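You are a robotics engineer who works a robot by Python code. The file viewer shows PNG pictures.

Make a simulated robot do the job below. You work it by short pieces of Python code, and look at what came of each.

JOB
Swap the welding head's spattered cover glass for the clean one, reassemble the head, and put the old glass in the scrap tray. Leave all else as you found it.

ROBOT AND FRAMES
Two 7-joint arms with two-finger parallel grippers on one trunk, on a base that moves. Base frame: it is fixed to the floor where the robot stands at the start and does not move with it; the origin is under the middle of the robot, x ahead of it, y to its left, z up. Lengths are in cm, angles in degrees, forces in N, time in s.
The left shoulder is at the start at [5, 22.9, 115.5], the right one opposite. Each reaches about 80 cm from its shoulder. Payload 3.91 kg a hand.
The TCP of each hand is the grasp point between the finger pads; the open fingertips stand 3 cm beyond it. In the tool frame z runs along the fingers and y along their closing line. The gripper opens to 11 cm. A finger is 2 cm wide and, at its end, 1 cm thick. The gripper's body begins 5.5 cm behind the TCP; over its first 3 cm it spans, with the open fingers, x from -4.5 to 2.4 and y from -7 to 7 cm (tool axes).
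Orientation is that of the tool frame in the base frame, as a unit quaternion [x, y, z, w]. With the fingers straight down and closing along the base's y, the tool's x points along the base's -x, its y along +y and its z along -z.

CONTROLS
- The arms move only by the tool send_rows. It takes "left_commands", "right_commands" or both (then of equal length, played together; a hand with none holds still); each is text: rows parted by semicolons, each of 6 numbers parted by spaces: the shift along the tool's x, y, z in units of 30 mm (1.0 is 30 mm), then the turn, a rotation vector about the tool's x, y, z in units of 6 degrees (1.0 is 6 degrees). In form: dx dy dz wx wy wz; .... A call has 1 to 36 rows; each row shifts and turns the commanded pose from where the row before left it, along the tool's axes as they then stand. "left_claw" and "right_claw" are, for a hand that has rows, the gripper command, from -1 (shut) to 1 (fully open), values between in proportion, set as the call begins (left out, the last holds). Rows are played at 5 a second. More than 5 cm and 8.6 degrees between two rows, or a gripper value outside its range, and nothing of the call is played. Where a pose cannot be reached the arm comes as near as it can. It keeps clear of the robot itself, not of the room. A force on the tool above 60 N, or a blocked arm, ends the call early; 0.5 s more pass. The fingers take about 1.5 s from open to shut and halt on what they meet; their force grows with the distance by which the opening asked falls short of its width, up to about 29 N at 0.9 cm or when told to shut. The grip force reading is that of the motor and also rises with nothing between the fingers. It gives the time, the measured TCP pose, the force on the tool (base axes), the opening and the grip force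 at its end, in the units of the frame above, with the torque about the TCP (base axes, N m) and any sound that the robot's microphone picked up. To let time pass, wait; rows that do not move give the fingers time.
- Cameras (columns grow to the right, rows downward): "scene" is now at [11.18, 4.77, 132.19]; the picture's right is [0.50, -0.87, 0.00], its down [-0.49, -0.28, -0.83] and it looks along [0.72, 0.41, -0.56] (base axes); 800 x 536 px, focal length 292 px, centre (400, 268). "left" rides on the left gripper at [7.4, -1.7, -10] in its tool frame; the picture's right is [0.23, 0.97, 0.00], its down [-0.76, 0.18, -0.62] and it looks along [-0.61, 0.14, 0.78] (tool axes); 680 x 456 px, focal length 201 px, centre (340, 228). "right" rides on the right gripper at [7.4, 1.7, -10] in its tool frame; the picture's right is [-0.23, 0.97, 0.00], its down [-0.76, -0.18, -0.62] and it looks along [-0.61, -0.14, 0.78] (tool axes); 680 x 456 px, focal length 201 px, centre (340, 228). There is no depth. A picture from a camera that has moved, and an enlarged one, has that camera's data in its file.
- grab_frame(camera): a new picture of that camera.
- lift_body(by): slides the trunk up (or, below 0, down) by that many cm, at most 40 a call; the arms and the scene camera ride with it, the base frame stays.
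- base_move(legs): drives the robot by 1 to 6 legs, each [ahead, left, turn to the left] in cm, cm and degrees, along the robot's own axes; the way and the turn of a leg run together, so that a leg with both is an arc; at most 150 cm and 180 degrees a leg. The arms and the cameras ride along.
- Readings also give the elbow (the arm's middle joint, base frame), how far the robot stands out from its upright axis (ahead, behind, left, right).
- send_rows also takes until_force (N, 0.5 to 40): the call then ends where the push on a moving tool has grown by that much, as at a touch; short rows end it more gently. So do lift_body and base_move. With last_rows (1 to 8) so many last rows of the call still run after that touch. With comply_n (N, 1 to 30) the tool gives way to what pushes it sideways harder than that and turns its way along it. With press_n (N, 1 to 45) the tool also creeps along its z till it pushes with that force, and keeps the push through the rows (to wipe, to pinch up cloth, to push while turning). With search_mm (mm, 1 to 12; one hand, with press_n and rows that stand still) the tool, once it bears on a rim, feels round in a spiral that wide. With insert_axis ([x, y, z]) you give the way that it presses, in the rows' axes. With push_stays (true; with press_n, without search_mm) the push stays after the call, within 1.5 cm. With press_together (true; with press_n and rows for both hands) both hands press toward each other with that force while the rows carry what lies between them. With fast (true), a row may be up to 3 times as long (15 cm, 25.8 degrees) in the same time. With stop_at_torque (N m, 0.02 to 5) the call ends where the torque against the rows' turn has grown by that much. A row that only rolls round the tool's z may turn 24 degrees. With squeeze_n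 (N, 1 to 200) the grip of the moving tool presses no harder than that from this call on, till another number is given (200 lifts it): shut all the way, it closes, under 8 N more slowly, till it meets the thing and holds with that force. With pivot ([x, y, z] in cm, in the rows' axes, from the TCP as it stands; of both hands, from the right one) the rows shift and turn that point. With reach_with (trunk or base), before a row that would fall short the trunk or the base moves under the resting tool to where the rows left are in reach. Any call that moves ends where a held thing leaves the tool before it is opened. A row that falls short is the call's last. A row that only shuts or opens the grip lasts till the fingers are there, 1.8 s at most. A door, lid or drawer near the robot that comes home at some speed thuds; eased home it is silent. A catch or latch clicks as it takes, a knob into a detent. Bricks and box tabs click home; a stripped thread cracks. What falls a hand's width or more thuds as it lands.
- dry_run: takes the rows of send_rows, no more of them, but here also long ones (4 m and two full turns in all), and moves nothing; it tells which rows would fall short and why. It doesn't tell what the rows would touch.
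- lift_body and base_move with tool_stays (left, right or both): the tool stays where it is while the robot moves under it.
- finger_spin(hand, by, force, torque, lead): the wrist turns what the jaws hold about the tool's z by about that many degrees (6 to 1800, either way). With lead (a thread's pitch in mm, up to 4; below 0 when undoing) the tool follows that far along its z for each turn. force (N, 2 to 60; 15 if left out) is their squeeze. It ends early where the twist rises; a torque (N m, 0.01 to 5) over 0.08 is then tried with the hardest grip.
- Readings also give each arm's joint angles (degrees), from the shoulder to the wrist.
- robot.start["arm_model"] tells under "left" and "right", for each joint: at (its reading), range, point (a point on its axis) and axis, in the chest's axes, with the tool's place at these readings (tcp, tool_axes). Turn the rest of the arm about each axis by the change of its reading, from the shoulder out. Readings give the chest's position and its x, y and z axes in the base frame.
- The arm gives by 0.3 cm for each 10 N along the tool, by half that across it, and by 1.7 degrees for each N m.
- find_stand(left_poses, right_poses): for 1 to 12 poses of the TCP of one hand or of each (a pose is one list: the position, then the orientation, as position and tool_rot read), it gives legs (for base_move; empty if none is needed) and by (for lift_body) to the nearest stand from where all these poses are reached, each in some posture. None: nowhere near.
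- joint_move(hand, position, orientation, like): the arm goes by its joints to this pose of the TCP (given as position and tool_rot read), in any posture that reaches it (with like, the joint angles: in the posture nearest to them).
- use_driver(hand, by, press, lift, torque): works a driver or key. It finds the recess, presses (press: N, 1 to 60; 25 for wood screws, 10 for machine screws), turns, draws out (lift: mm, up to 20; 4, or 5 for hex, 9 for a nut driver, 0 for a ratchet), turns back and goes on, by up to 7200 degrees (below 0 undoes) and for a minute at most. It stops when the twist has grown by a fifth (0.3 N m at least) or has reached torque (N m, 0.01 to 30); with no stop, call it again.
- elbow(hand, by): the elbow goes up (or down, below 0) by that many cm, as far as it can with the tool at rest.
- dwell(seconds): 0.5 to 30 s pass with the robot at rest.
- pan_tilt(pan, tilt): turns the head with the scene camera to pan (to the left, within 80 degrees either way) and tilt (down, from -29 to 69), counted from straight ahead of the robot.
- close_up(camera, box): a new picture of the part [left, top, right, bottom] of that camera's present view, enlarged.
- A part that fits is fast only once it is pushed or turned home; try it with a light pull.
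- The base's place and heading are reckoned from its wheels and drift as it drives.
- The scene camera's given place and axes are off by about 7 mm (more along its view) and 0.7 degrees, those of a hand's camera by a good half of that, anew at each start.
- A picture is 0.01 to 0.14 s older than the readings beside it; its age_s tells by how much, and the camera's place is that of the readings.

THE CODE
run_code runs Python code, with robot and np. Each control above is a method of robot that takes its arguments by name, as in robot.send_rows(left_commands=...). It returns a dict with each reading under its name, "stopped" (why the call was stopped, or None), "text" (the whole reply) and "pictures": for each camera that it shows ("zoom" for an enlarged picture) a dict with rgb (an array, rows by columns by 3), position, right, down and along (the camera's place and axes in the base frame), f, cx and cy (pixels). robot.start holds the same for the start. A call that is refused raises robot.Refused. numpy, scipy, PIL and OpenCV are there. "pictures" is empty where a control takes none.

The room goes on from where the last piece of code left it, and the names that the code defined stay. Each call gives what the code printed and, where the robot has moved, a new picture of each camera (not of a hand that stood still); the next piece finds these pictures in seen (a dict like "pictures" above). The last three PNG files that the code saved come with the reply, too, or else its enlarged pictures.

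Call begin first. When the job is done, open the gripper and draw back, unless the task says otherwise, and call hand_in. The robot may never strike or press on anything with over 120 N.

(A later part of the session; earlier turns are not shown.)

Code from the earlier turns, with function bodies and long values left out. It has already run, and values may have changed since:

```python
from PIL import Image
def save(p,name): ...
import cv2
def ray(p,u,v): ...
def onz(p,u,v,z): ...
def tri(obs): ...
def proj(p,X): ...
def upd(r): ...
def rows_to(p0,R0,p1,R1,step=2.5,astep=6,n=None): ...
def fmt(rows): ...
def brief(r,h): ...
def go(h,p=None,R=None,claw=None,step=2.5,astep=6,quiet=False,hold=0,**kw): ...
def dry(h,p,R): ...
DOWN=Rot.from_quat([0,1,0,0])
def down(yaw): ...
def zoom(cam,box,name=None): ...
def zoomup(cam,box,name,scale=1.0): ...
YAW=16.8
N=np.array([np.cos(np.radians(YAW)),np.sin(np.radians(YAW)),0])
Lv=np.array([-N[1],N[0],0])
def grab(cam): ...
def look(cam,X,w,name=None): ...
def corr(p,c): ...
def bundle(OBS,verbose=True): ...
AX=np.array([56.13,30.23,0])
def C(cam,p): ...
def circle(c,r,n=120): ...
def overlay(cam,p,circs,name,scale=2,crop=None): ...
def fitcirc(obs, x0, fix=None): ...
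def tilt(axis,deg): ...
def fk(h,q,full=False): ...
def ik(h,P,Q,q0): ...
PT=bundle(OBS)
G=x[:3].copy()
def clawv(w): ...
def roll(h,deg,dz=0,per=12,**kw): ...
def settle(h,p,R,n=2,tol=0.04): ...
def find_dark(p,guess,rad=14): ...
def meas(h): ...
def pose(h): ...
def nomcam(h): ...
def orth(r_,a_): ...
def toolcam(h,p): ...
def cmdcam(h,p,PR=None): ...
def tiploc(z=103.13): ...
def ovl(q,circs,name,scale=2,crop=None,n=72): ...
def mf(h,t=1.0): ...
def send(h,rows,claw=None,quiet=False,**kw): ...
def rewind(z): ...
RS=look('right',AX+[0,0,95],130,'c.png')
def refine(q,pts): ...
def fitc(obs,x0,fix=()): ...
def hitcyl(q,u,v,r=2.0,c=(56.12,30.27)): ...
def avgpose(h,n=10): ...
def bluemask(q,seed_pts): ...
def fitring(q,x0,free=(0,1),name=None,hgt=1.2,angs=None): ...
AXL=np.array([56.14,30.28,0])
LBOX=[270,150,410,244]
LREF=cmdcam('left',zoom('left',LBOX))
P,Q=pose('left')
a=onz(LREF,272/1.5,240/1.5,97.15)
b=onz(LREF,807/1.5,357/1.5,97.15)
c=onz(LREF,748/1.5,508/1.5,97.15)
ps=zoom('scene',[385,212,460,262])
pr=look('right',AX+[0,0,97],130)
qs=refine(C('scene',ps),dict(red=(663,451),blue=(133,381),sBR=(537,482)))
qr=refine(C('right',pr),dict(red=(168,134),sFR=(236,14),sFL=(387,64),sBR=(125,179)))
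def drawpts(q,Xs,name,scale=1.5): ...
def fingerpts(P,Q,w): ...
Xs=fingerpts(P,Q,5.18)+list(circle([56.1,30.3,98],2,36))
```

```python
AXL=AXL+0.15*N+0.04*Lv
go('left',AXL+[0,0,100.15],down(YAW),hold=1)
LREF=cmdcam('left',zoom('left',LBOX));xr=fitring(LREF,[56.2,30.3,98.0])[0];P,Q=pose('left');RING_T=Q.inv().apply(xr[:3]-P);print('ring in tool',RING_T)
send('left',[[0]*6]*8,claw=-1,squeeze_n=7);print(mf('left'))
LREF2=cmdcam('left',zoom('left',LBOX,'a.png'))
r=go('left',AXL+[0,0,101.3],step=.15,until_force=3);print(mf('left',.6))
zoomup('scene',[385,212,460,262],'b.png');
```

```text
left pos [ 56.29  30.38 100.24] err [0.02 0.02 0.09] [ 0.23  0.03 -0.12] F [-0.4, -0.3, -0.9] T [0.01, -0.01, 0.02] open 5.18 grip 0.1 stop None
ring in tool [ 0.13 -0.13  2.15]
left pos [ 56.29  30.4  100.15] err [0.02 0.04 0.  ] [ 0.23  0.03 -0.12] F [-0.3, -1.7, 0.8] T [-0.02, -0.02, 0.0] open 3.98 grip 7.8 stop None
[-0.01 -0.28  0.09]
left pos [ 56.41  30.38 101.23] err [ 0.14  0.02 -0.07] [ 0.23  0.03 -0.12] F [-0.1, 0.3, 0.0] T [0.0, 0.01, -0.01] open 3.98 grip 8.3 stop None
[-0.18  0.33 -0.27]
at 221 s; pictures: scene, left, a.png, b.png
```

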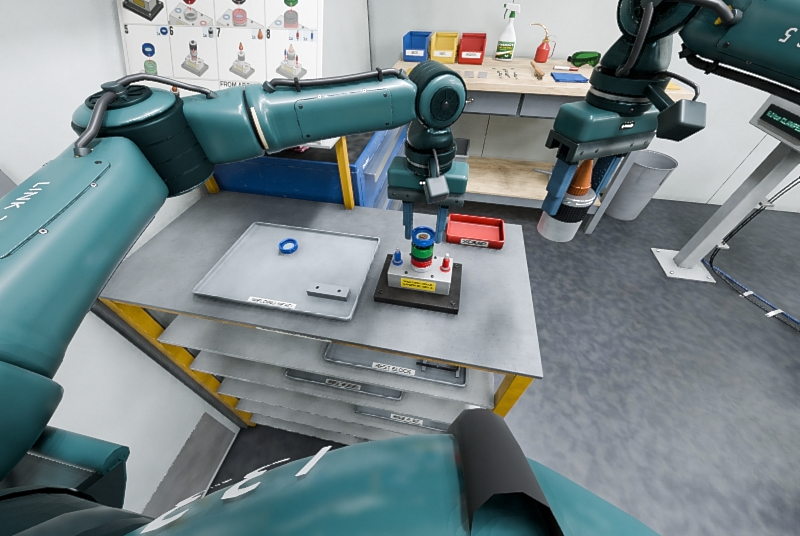

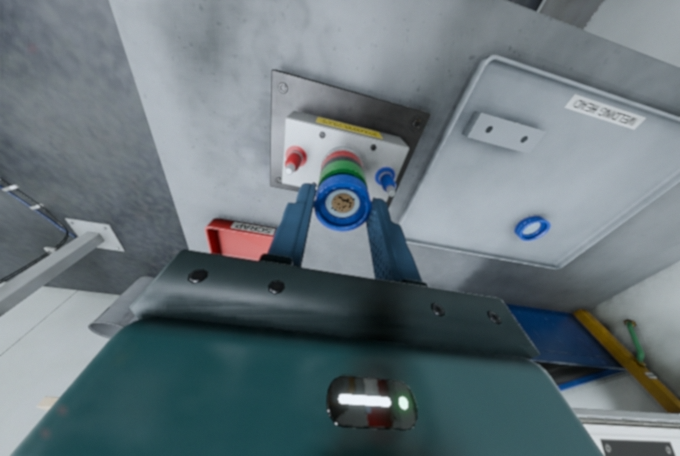

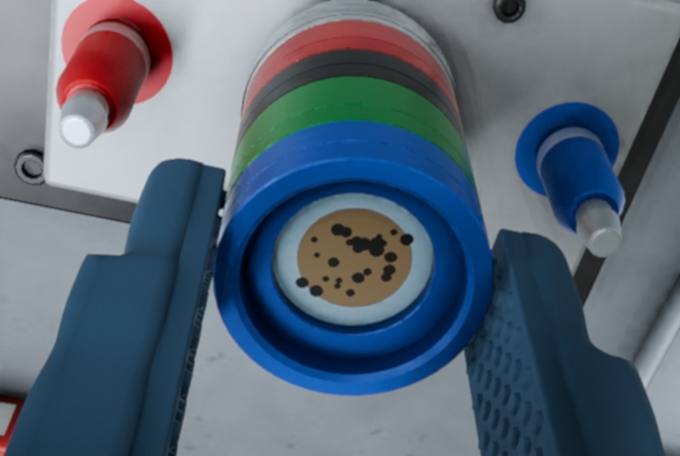

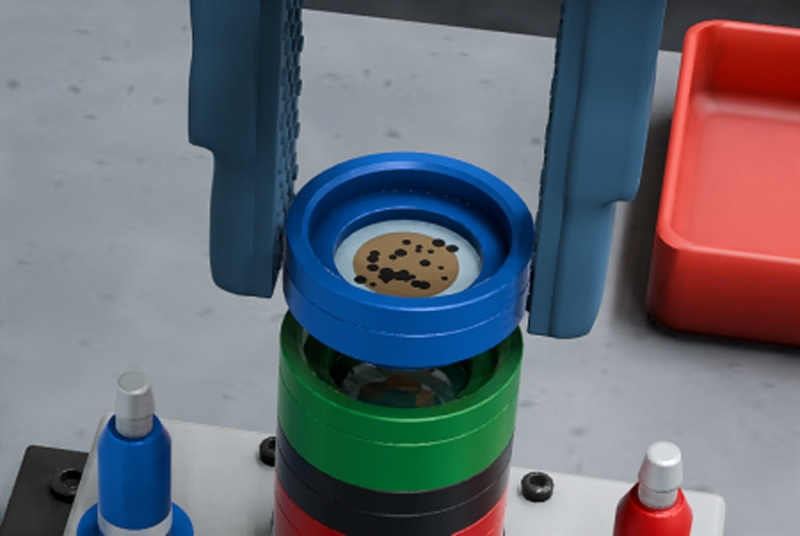

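```python
LREF3=cmdcam('left',zoom('left',LBOX));SREF3=zoom('scene',[385,212,460,262]);RREF3=look('right',AX+[0,0,97],130)
go('left',AXL+[0,0,104.5],step=1,quiet=True)
LREF4=cmdcam('left',zoom('left',[270,125,410,219]))
sc=C('scene',grab('scene'))
OLD=onz(sc,338,260,86.5);print(OLD,OLD@N,OLD@Lv,G@N,G@Lv)
OLD[2]=0
go('left',OLD+[0,0,104.5],step=2,quiet=True)
go('left',OLD+[0,0,92],step=1.5,until_force=4)
r=go('left',OLD+[0,0,89.6],step=.12,until_force=2);print(mf('left',.6),pose('left')[0])
look('scene',OLD+[0,0,88],90,'a.png');look('scene',AX+[0,0,95],70,'b.png');
```

```text
[52.86 48.02 86.5 ] 64.48661147314087 30.691868620103254 67.01259416825056 43.45687573834695
left pos [52.89 48.03 91.98] err [ 0.03  0.01 -0.02] [ 0.34  0.05 -0.12] F [-0.9, -0.4, -0.5] T [0.0, 0.0, -0.03] open 3.98 grip 7.8 stop None
left pos [52.95 48.07 89.89] err [0.09 0.05 0.  ] [ 0.34  0.05 -0.12] F [0.9, -0.4, 0.9] T [0.01, 0.03, 0.0] open 3.98 grip 7.9 stop stopped in row 21 (left hand): the force on the tool changed by as much as was asked; the commanded pose now lies on the row's line, as far along as the tool got
[-0.37  0.34  0.48] [52.86 48.02 89.89]
at 235 s; pictures: scene, left, a.png, b.png
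```

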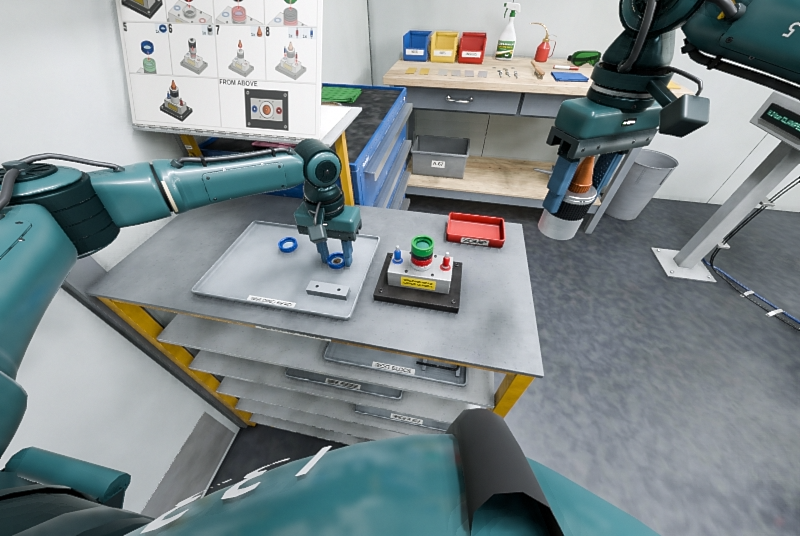

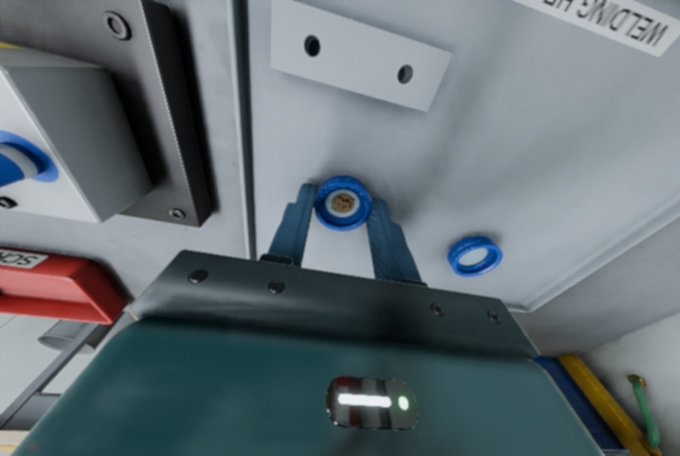

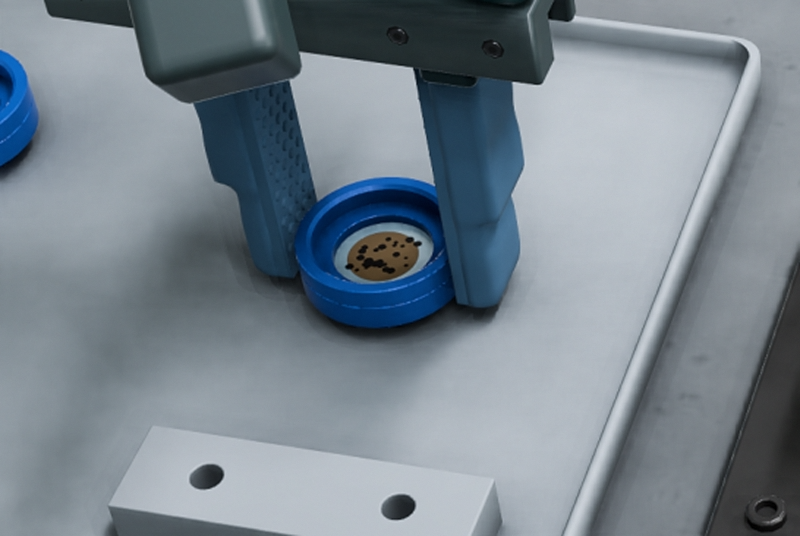

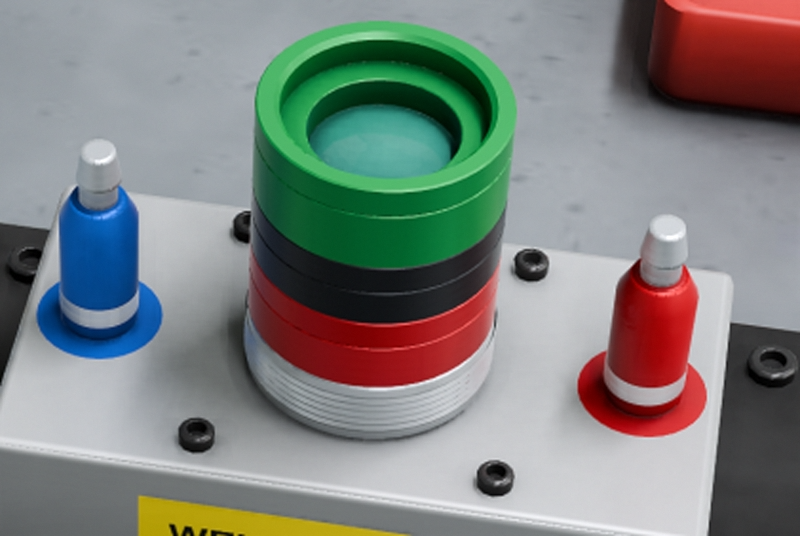

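```python
ZT=89.92
send('left',[[0]*6]*4,claw=clawv(5.4))
go('left',OLD+[0,0,95],step=1,quiet=True)
Gx=np.array([51.4,60.7,0])
go('left',Gx+[0,0,95],step=2,until_force=5)
p=zoom('left',[260,115,420,222]);q=cmdcam('left',p)
x,e=fitring(q,[51.4,60.7,ZT-2.15],name='a.png');print(x,e,fitring(q,[51.4,60.7,ZT-2.15],free=(0,1,2)))
Q=pose('left')[1]
Gx=x[:3]-Q.apply(RING_T);print(Gx)
go('left',Gx*[1,1,0]+[0,0,92],step=1,until_force=3)
q=cmdcam('left',zoom('left',[260,130,420,237]));x,e=fitring(q,x[:3],name='b.png');print(x,e,fitring(q,x[:3],free=(0,1,2)))
```

```text
left pos [52.96 48.07 89.88] err [ 0.1   0.05 -0.01] [ 0.23  0.03 -0.12] F [0.1, -0.7, 0.2] T [0.06, -0.02, -0.01] open 5.37 grip 0.1 stop None
left pos [51.31 60.7  95.06] err [-0.09  0.    0.06] [ 0.23  0.03 -0.12] F [0.2, 0.6, 0.1] T [0.02, -0.01, -0.02] open 5.37 grip 0.0 stop None
[51.61 60.65 87.77  2.  ] 0.87 (array([51.58, 60.63, 87.85,  2.  ]), 0.74)
[51.7  60.81 89.92]
left pos [51.65 60.74 91.89] err [-0.05 -0.07 -0.11] [ 0.21  0.15 -0.12] F [-0.4, 0.3, -0.2] T [-0.01, -0.01, -0.03] open 5.37 grip 0.1 stop None
[51.69 60.64 87.77  2.  ] 1.73 (array([51.61, 60.59, 87.98,  2.  ]), 0.57)
at 245 s; pictures: scene, left, a.png, b.png
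```

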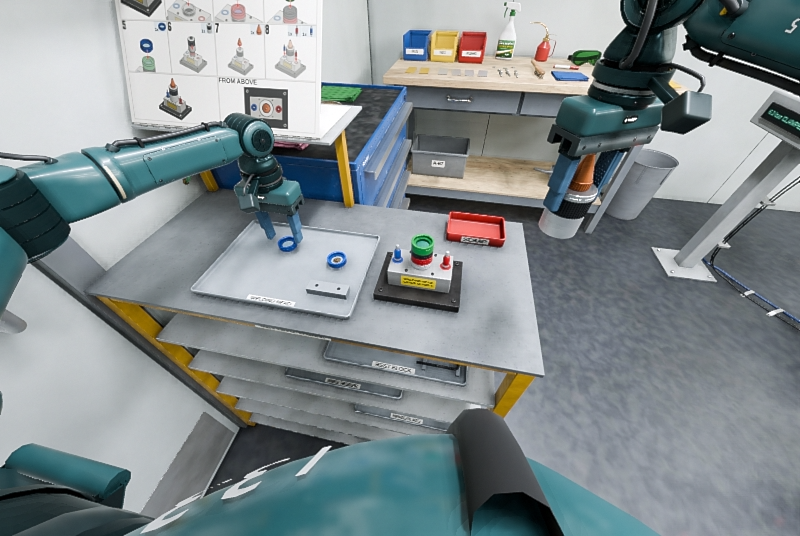

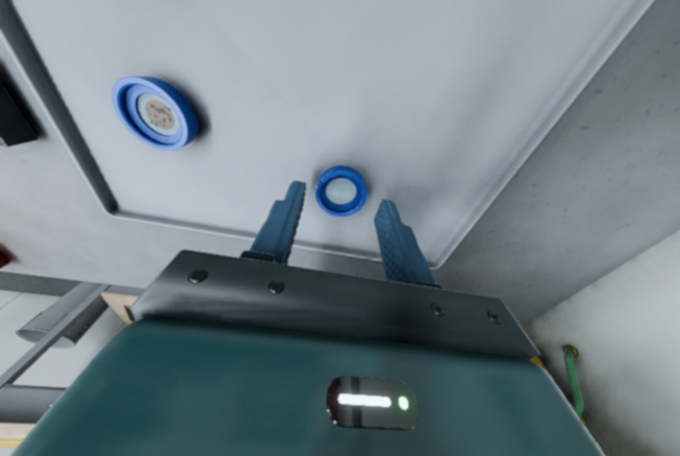

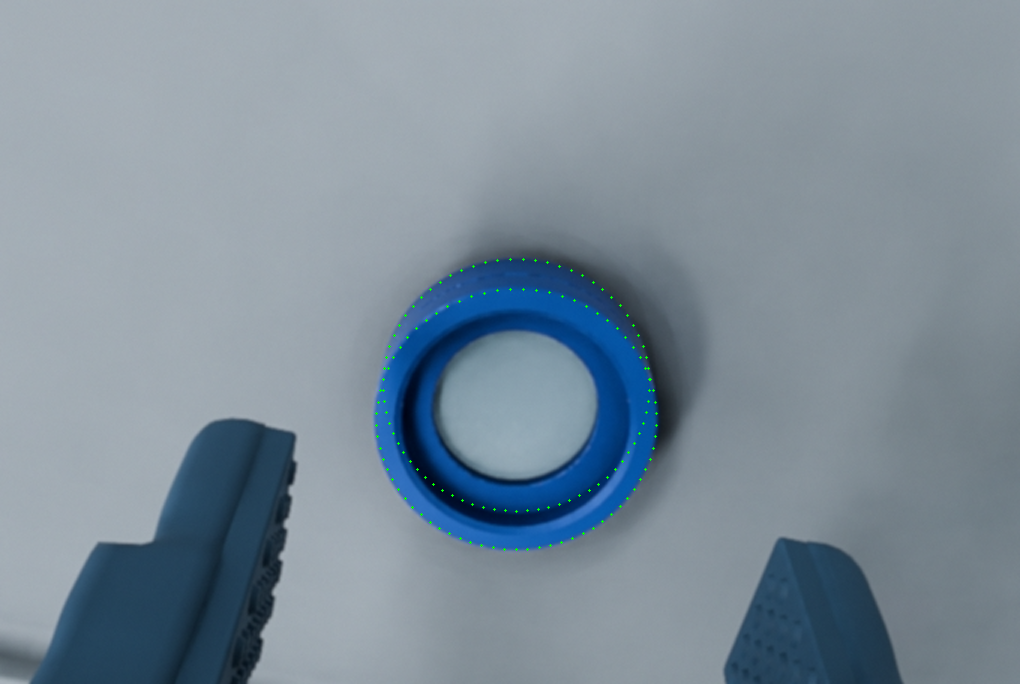

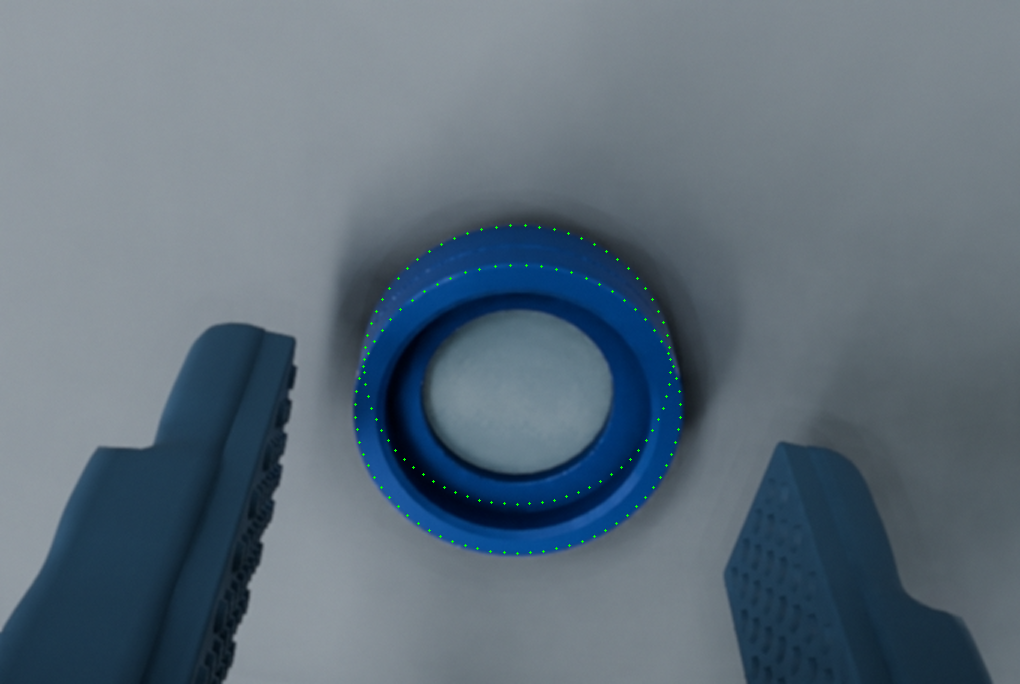

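```python
def ringT(q,free=(0,1,2)):
    P,Q=pose('left');x,e=fitring(q,P+Q.apply(RING_T),free=free);return Q.inv().apply(x[:3]-P),e
def ringT_pic(p,free=(0,1,2),name=None):
    q=cmdcam('left',p,(np.zeros(3),DOWN));x,e=fitring(q,DOWN.apply(RING_T),free=free,name=name);return DOWN.inv().apply(x[:3]),e
print('ref open',ringT_pic(LREF),ringT_pic(LREF,(0,1)))
go('left',Gx*[1,1,0]+[0,0,90.0],step=.4,until_force=3)
for i in range(2):
    p=zoom('left',LBOX);t,e=ringT_pic(p);print(t,e,ringT_pic(p,(0,1)))
    ref=ringT_pic(LREF)[0];d=t-ref;print('d',d)
    if np.linalg.norm(d)<0.04: break
    d[2]=np.clip(d[2],-0.15,0.1)
    send('left',[list(d/3)+[0,0,0],[0]*6])
p=zoom('left',LBOX,'a.png');print(ringT_pic(p))
```

```text
ref open (array([ 0.16, -0.14,  2.09]), 0.74) (array([ 0.13, -0.13,  2.15]), 0.95)
left pos [51.73 60.82 90.06] err [0.03 0.01 0.06] [ 0.23  0.03 -0.12] F [-0.1, 1.2, -0.1] T [0.03, 0.03, -0.01] open 5.37 grip 0.1 stop None
[ 0.18 -0.25  2.14] 0.53 (array([ 0.17, -0.25,  2.15]), 0.56)
d [ 0.02 -0.11  0.04]
left pos [51.69 60.75 89.99] err [-0.02  0.05  0.03] [ 0.34  0.05 -0.12] F [-0.7, 0.9, -0.3] T [0.01, 0.0, -0.02] open 5.37 grip 0.0 stop None
[ 0.15 -0.12  2.08] 0.43 (array([ 0.11, -0.11,  2.15]), 0.88)
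d [-0.01  0.02 -0.01]
(array([ 0.14, -0.12,  2.09]), 0.48)
at 247 s; pictures: scene, left, a.png
```

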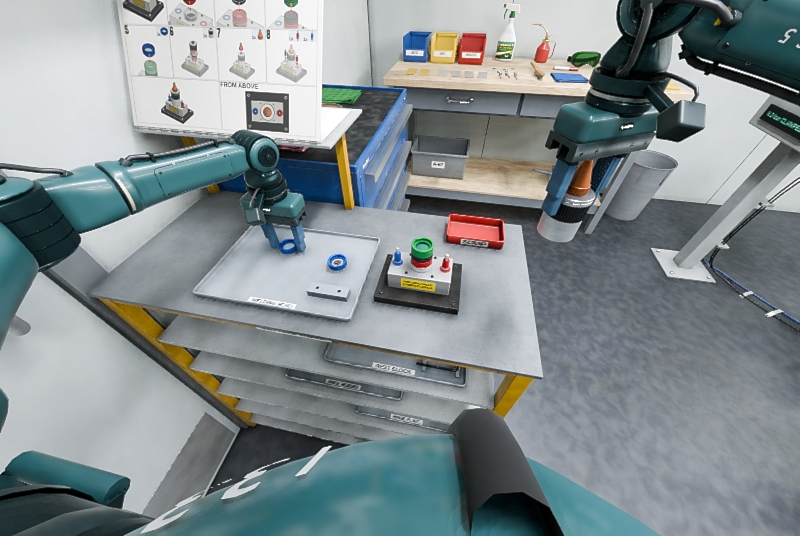

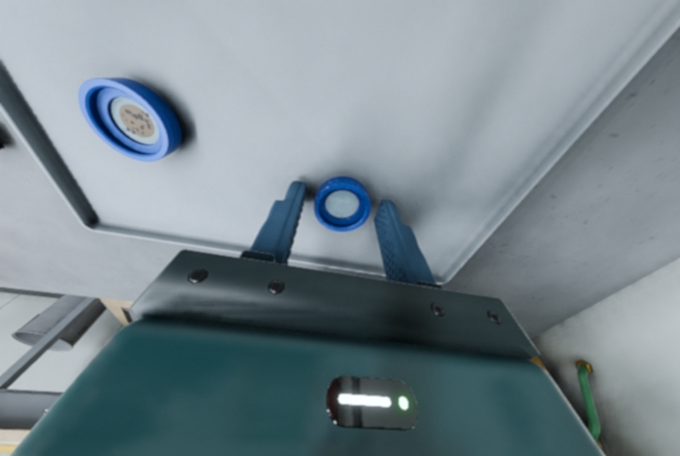

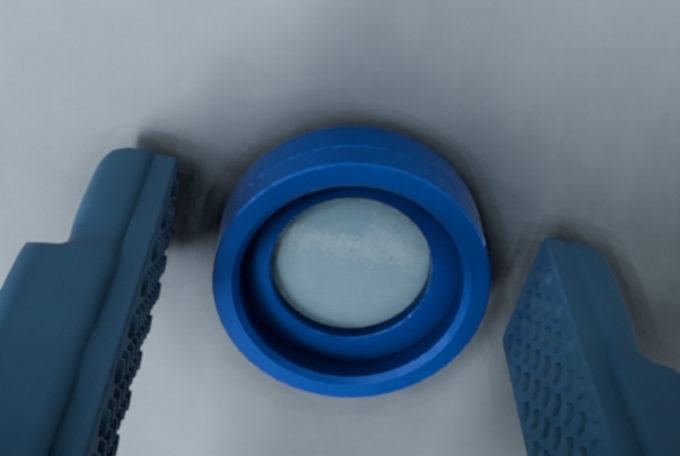

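```python
send('left',[[0]*6]*8,claw=-1,squeeze_n=7)
P=pose('left')[0]
go('left',P+[0,0,3],step=.6,quiet=True)
go('left',P*[1,1,0]+[0,0,104.5]-3*N,step=1.5,quiet=True)
go('left',AXL+[0,0,104.5],down(YAW),step=2,hold=2)
go('left',AXL+[0,0,101.3],down(YAW),step=.4,until_force=2)
def side(a,b,name,mode='h'):
    A=a['rgb'];B=b['rgb']
    ga=cv2.cvtColor(A,cv2.COLOR_RGB2GRAY);gb=cv2.cvtColor(B,cv2.COLOR_RGB2GRAY)
    Image.fromarray(np.hstack([B,np.dstack([ga,gb,gb])])).save(name)
pl=zoom('left',LBOX);ps=zoom('scene',[385,212,460,262]);pr=look('right',AX+[0,0,97],130)
side(LREF3,pl,'a.png');side(SREF3,ps,'b.png');side(RREF3,pr,'c.png')
```

```text
left pos [51.72 60.77 89.95] err [ 0.01  0.07 -0.01] [ 0.32  0.16 -0.12] F [0.4, 0.5, -0.5] T [0.03, -0.04, -0.02] open 3.98 grip 8.0 stop None
left pos [ 56.06  30.37 104.46] err [-0.21  0.01 -0.04] [ 0.02 -0.11 -0.12] F [-0.2, -0.2, -0.4] T [-0.01, -0.01, 0.0] open 3.98 grip 8.2 stop None
left pos [ 56.21  30.25 101.24] err [-0.06 -0.11 -0.06] [ 0.02 -0.11 -0.12] F [0.4, 0.0, -1.0] T [0.0, 0.01, 0.0] open 3.98 grip 7.6 stop None
at 259 s; pictures: scene, left, a.png, b.png, c.png
```

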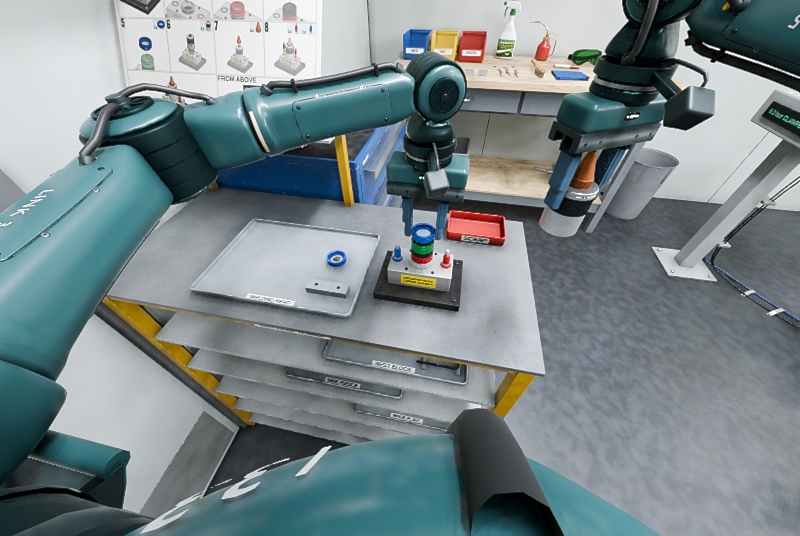

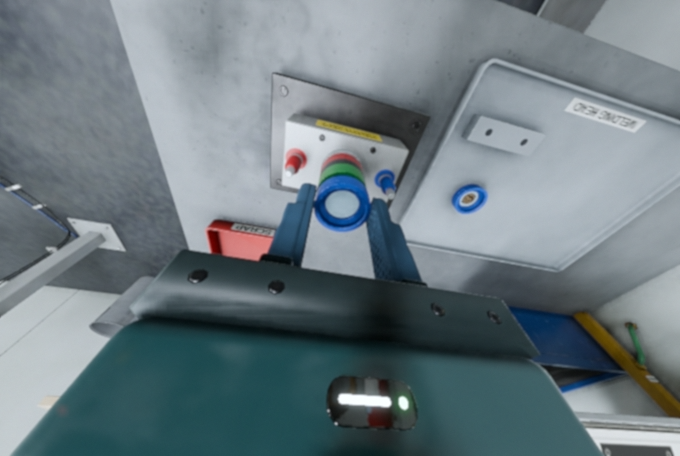

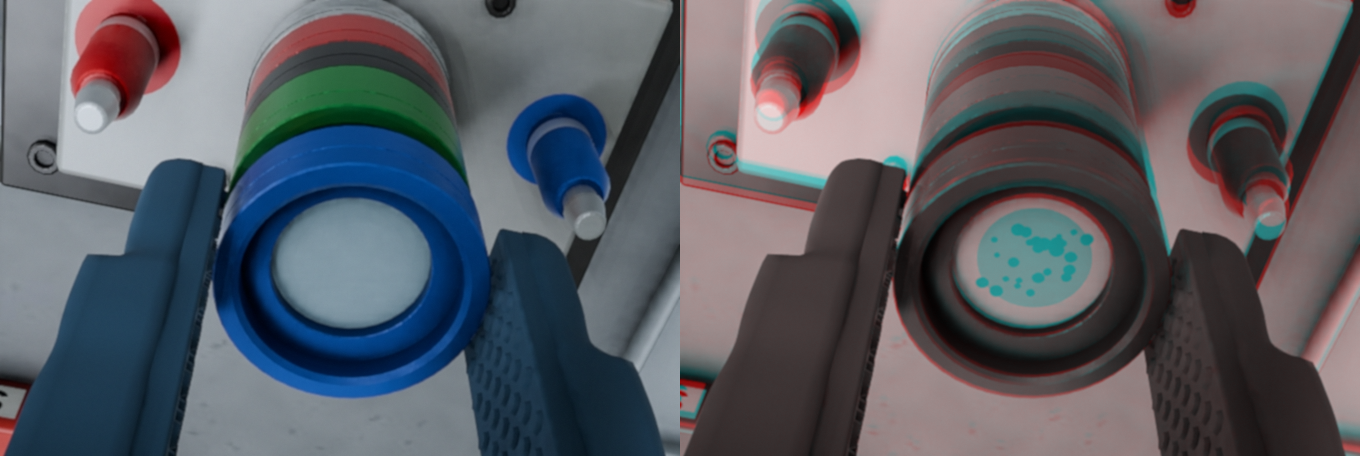

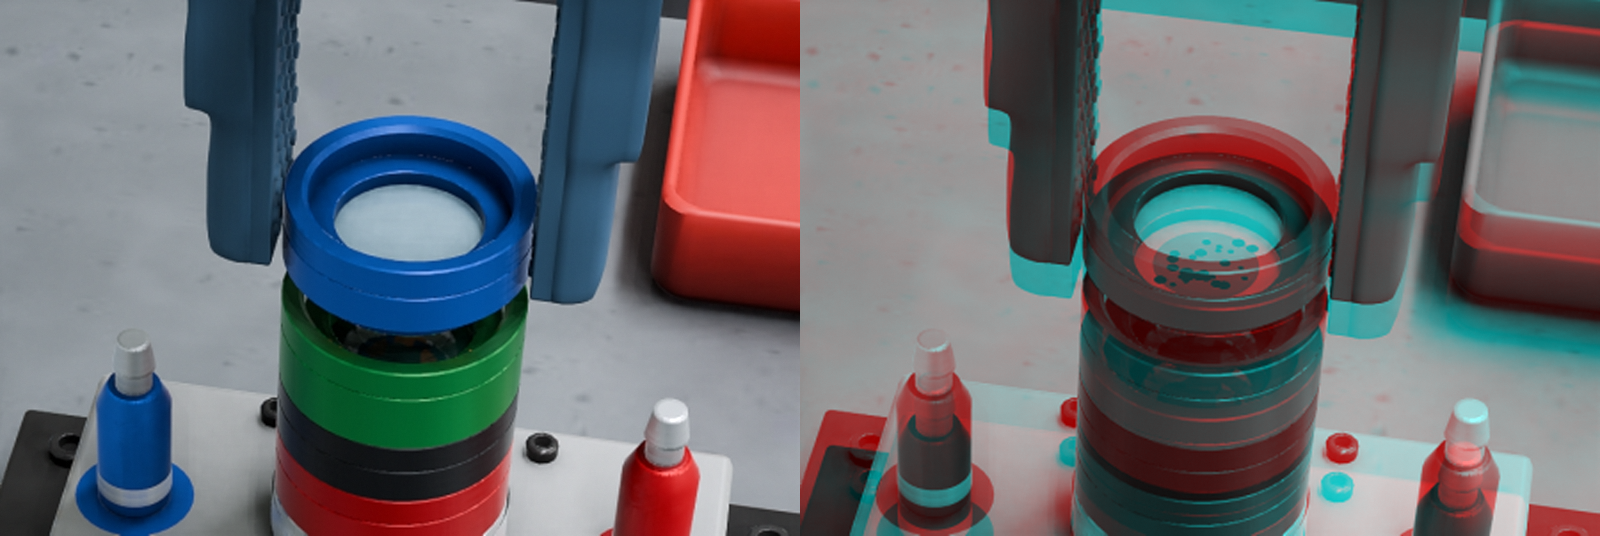

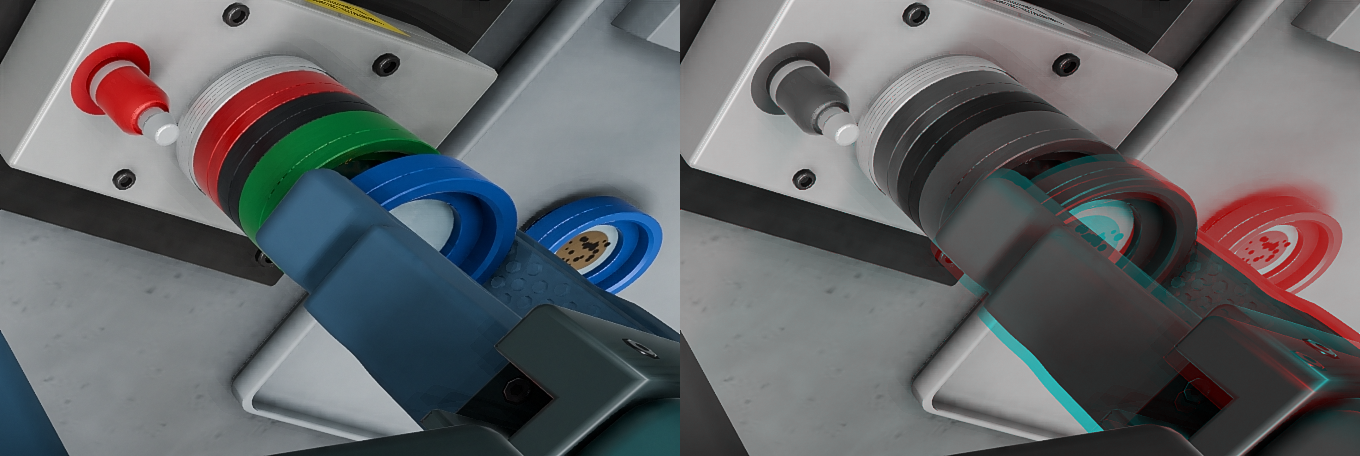

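```python
def tm(a,b,u,v,w=22,s=30):
    ga=cv2.cvtColor(a['rgb'],cv2.COLOR_RGB2GRAY).astype(np.float32);gb=cv2.cvtColor(b['rgb'],cv2.COLOR_RGB2GRAY).astype(np.float32)
    pad=w+s+2;ga=np.pad(ga,pad,mode='edge');gb=np.pad(gb,pad,mode='edge');u=int(u)+pad;v=int(v)+pad
    R=cv2.matchTemplate(gb[v-w-s:v+w+s+1,u-w-s:u+w+s+1],ga[v-w:v+w+1,u-w:u+w+1],cv2.TM_CCOEFF_NORMED)
    j,i=np.unravel_index(np.argmax(R),R.shape)
    def sub(l,c,r): return 0.5*(l-r)/(l-2*c+r) if l-2*c+r<0 else 0
    di=sub(*R[j,i-1:i+2]) if 0<i<2*s else 0;dj=sub(*R[j-1:j+2,i]) if 0<j<2*s else 0
    return np.array([i-s+di,j-s+dj]),round(float(R.max()),2)
def offs(ref,now,qref,names,w=22):
    out=[]
    for n in names:
        uv=proj(qref,PT[n]);d,c=tm(ref,now,*uv,w=w)
        X=onz(qref,*(uv+d),PT[n][2])-PT[n];out.append(X);print(n,uv,d,c,'N,L',round(X@N,3),round(X@Lv,3))
    return np.mean(out,0)
d=offs(LREF3,pl,LREF3,['red','blue'])
print('ring',tm(LREF3,pl,350,385,w=25,s=12),tm(LREF3,pl,230,270,w=14,s=12))
corrv=d-0.03*N;print(corrv)
go('left',pose('left')[0]+corrv,hold=2)
pl=zoom('left',LBOX);pr=look('right',AX+[0,0,97],130)
d=offs(LREF3,pl,LREF3,['red','blue'])
side(LREF3,pl,'a.png');side(RREF3,pr,'c.png')
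```

```text
red [ 98.84 107.6 ] [-1.29 13.03] 0.99 N,L 0.242 -0.002
blue [592.21 214.85] [-3.01 13.65] 0.99 N,L 0.279 0.056
ring (array([-1.54,  2.63]), 1.0) (array([-0.03,  0.08]), 0.97)
[0.21 0.09 0.  ]
left pos [ 56.26  30.5  101.14] err [-0.23  0.05 -0.16] [ 0.02 -0.11 -0.12] F [0.8, -0.3, -0.4] T [0.0, 0.05, 0.03] open 3.98 grip 8.0 stop None
red [ 98.84 107.6 ] [-1.24  0.35] 1.0 N,L 0.011 -0.021
blue [592.21 214.85] [-0.75  2.61] 0.97 N,L 0.054 0.007
at 260 s; pictures: scene, a.png, c.png
```

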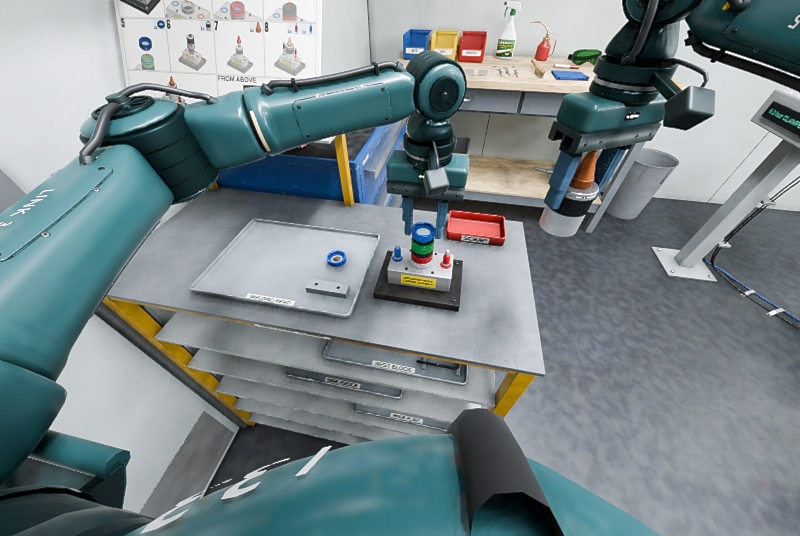

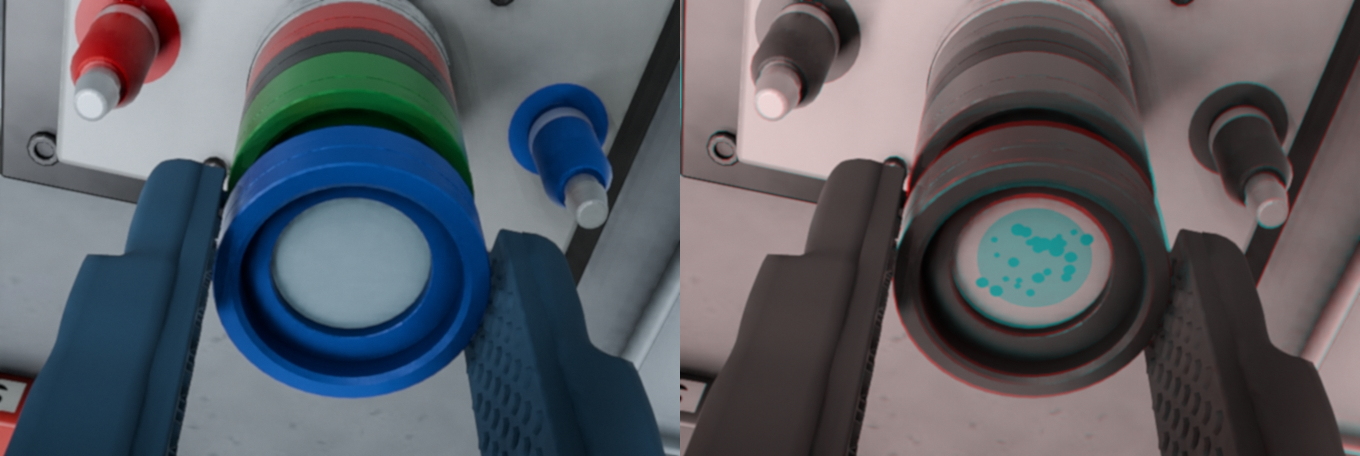

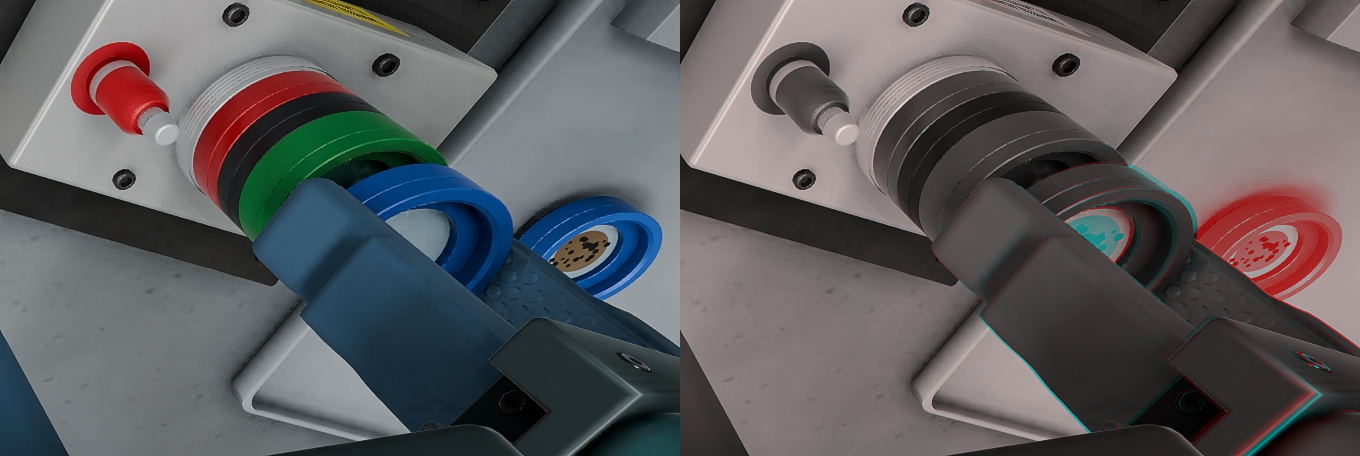

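```python
P=pose('left')[0]-0.02*N
go('left',P-[0,0,0.55],step=.1,until_force=2.5)
pl=zoom('left',LBOX);ps=zoom('scene',[385,212,460,262],'b.png')
r=go('left',P-[0,0,1.35],step=.06,until_force=2.5);print(pose('left')[0],mf('left'))
pl=zoom('left',LBOX);d=offs(LREF2,pl,LREF2,['red','blue']);side(LREF2,pl,'a.png')
ps=zoom('scene',[385,212,460,262],'c.png')
```

```text
left pos [ 56.4   30.42 100.66] err [-0.07 -0.03 -0.09] [ 0.02 -0.11 -0.12] F [-0.3, -0.1, -0.5] T [0.01, 0.0, 0.0] open 3.98 grip 7.9 stop None
left pos [ 56.31  30.37 100.38] err [-0.16 -0.08  0.  ] [-0.11 -0.02 -0.12] F [-0.3, 0.8, 0.1] T [-0.01, 0.03, 0.01] open 3.98 grip 8.1 stop stopped in row 10 (left hand): the force on the tool changed by as much as was asked; the commanded pose now lies on the row's line, as far along as the tool got
[ 56.47  30.45 100.38] [-0.62 -0.14  0.32]
red [ 84.98 136.03] [ 0.96 -0.65] 1.0 N,L -0.015 0.013
blue [605.61 246.9 ] [-0.4   1.11] 0.98 N,L 0.023 0.001
at 265 s; pictures: scene, left, b.png, a.png, c.png
```

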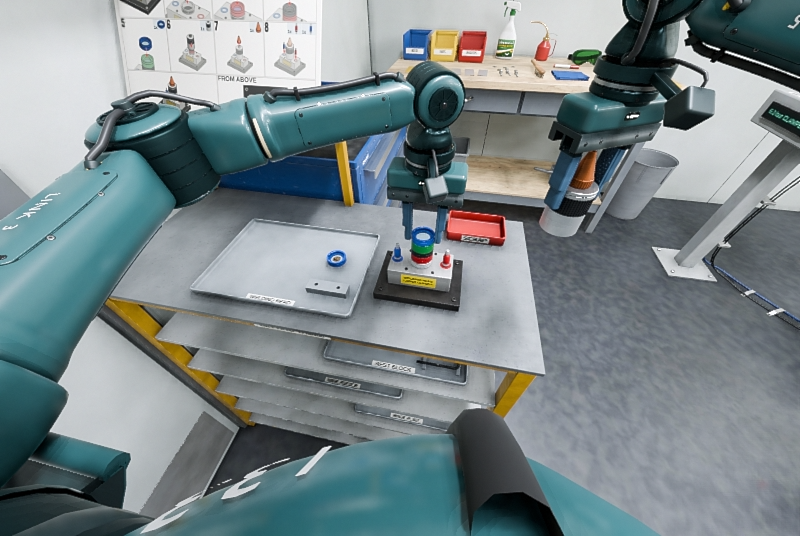

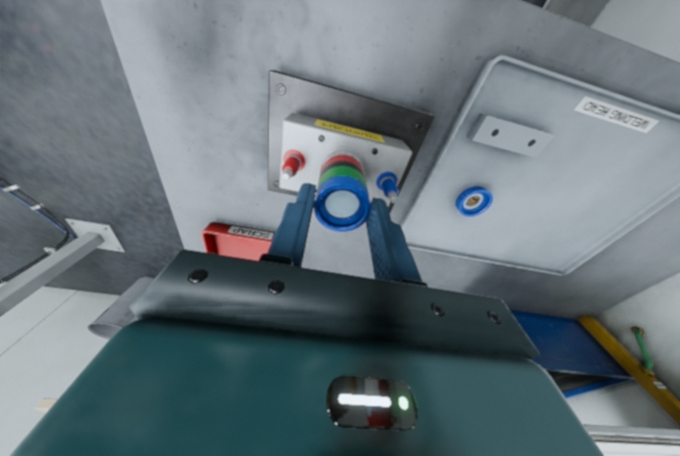

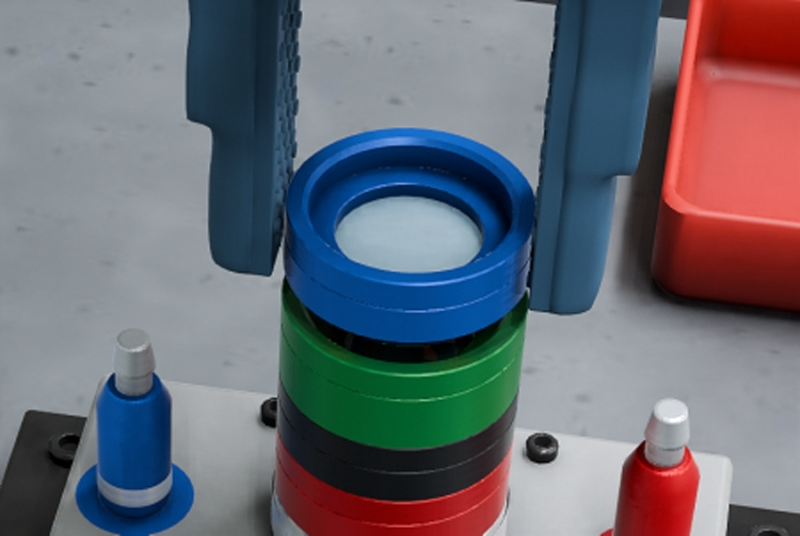

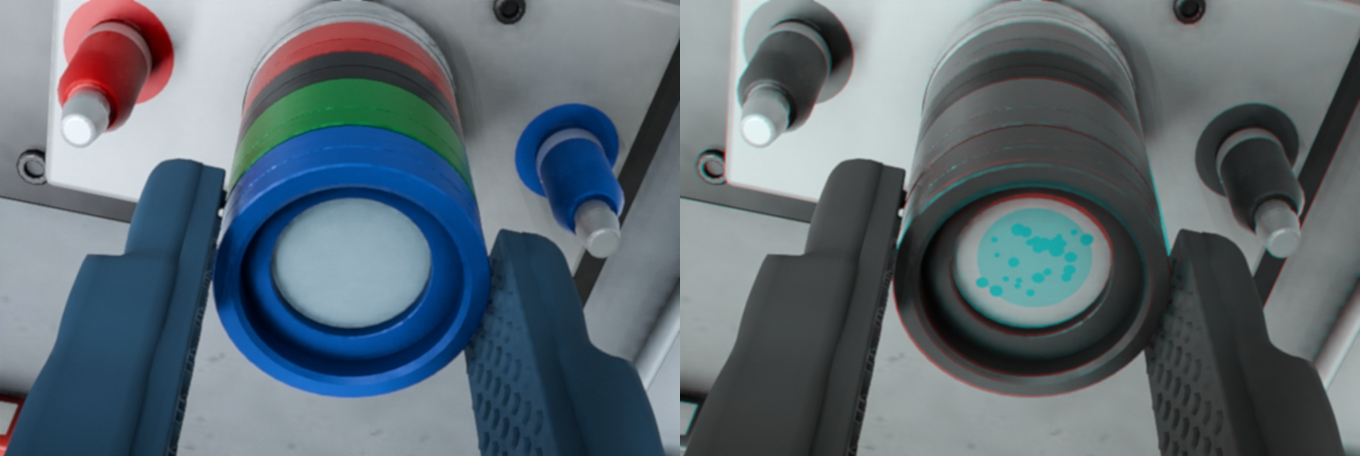

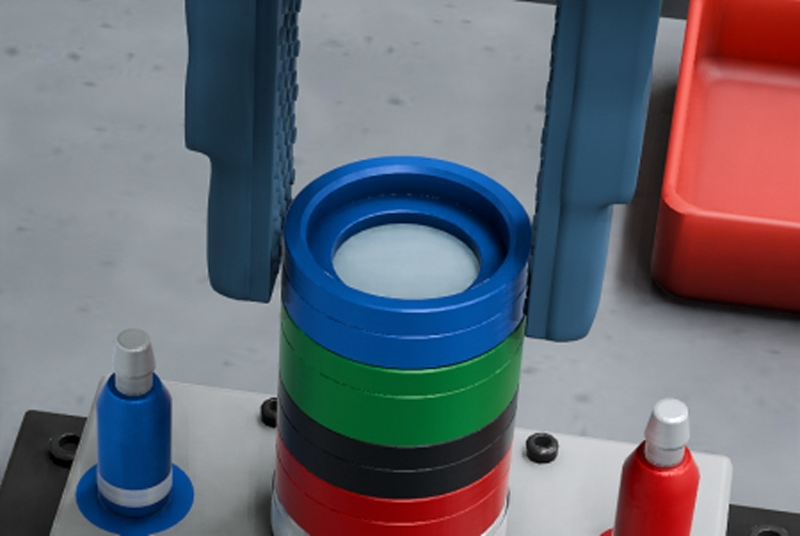

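```python
send('left',[[0]*6]*4,claw=clawv(5.4))
P=pose('left')[0]
go('left',P+[0,0,4.5],step=.6,until_force=3)
go('left',OLD+[0,0,106]+5*Lv-6*N,step=2)
pr=look('right',AX+[0,0,95],130);side(RS,pr,'a.png')
ps=zoom('scene',[390,222,457,267],'b.png')
```

```text
left pos [ 56.33  30.37 100.37] err [-0.14 -0.08 -0.01] [-0.11 -0.02 -0.12] F [0.2, 0.8, -0.4] T [0.01, 0.02, 0.04] open 5.38 grip 0.1 stop None
left pos [ 56.33  30.38 104.8 ] err [-0.14 -0.07 -0.08] [-0.11 -0.02 -0.12] F [0.5, -1.2, 0.1] T [0.0, 0.02, 0.0] open 5.38 grip 0.0 stop None
left pos [ 45.75  51.04 105.73] err [ 0.08 -0.03 -0.27] [-0.11 -0.02 -0.12] F [0.6, -0.8, 0.2] T [0.01, 0.02, 0.02] open 5.38 grip 0.0 stop None
at 271 s; pictures: scene, left, a.png, b.png
```

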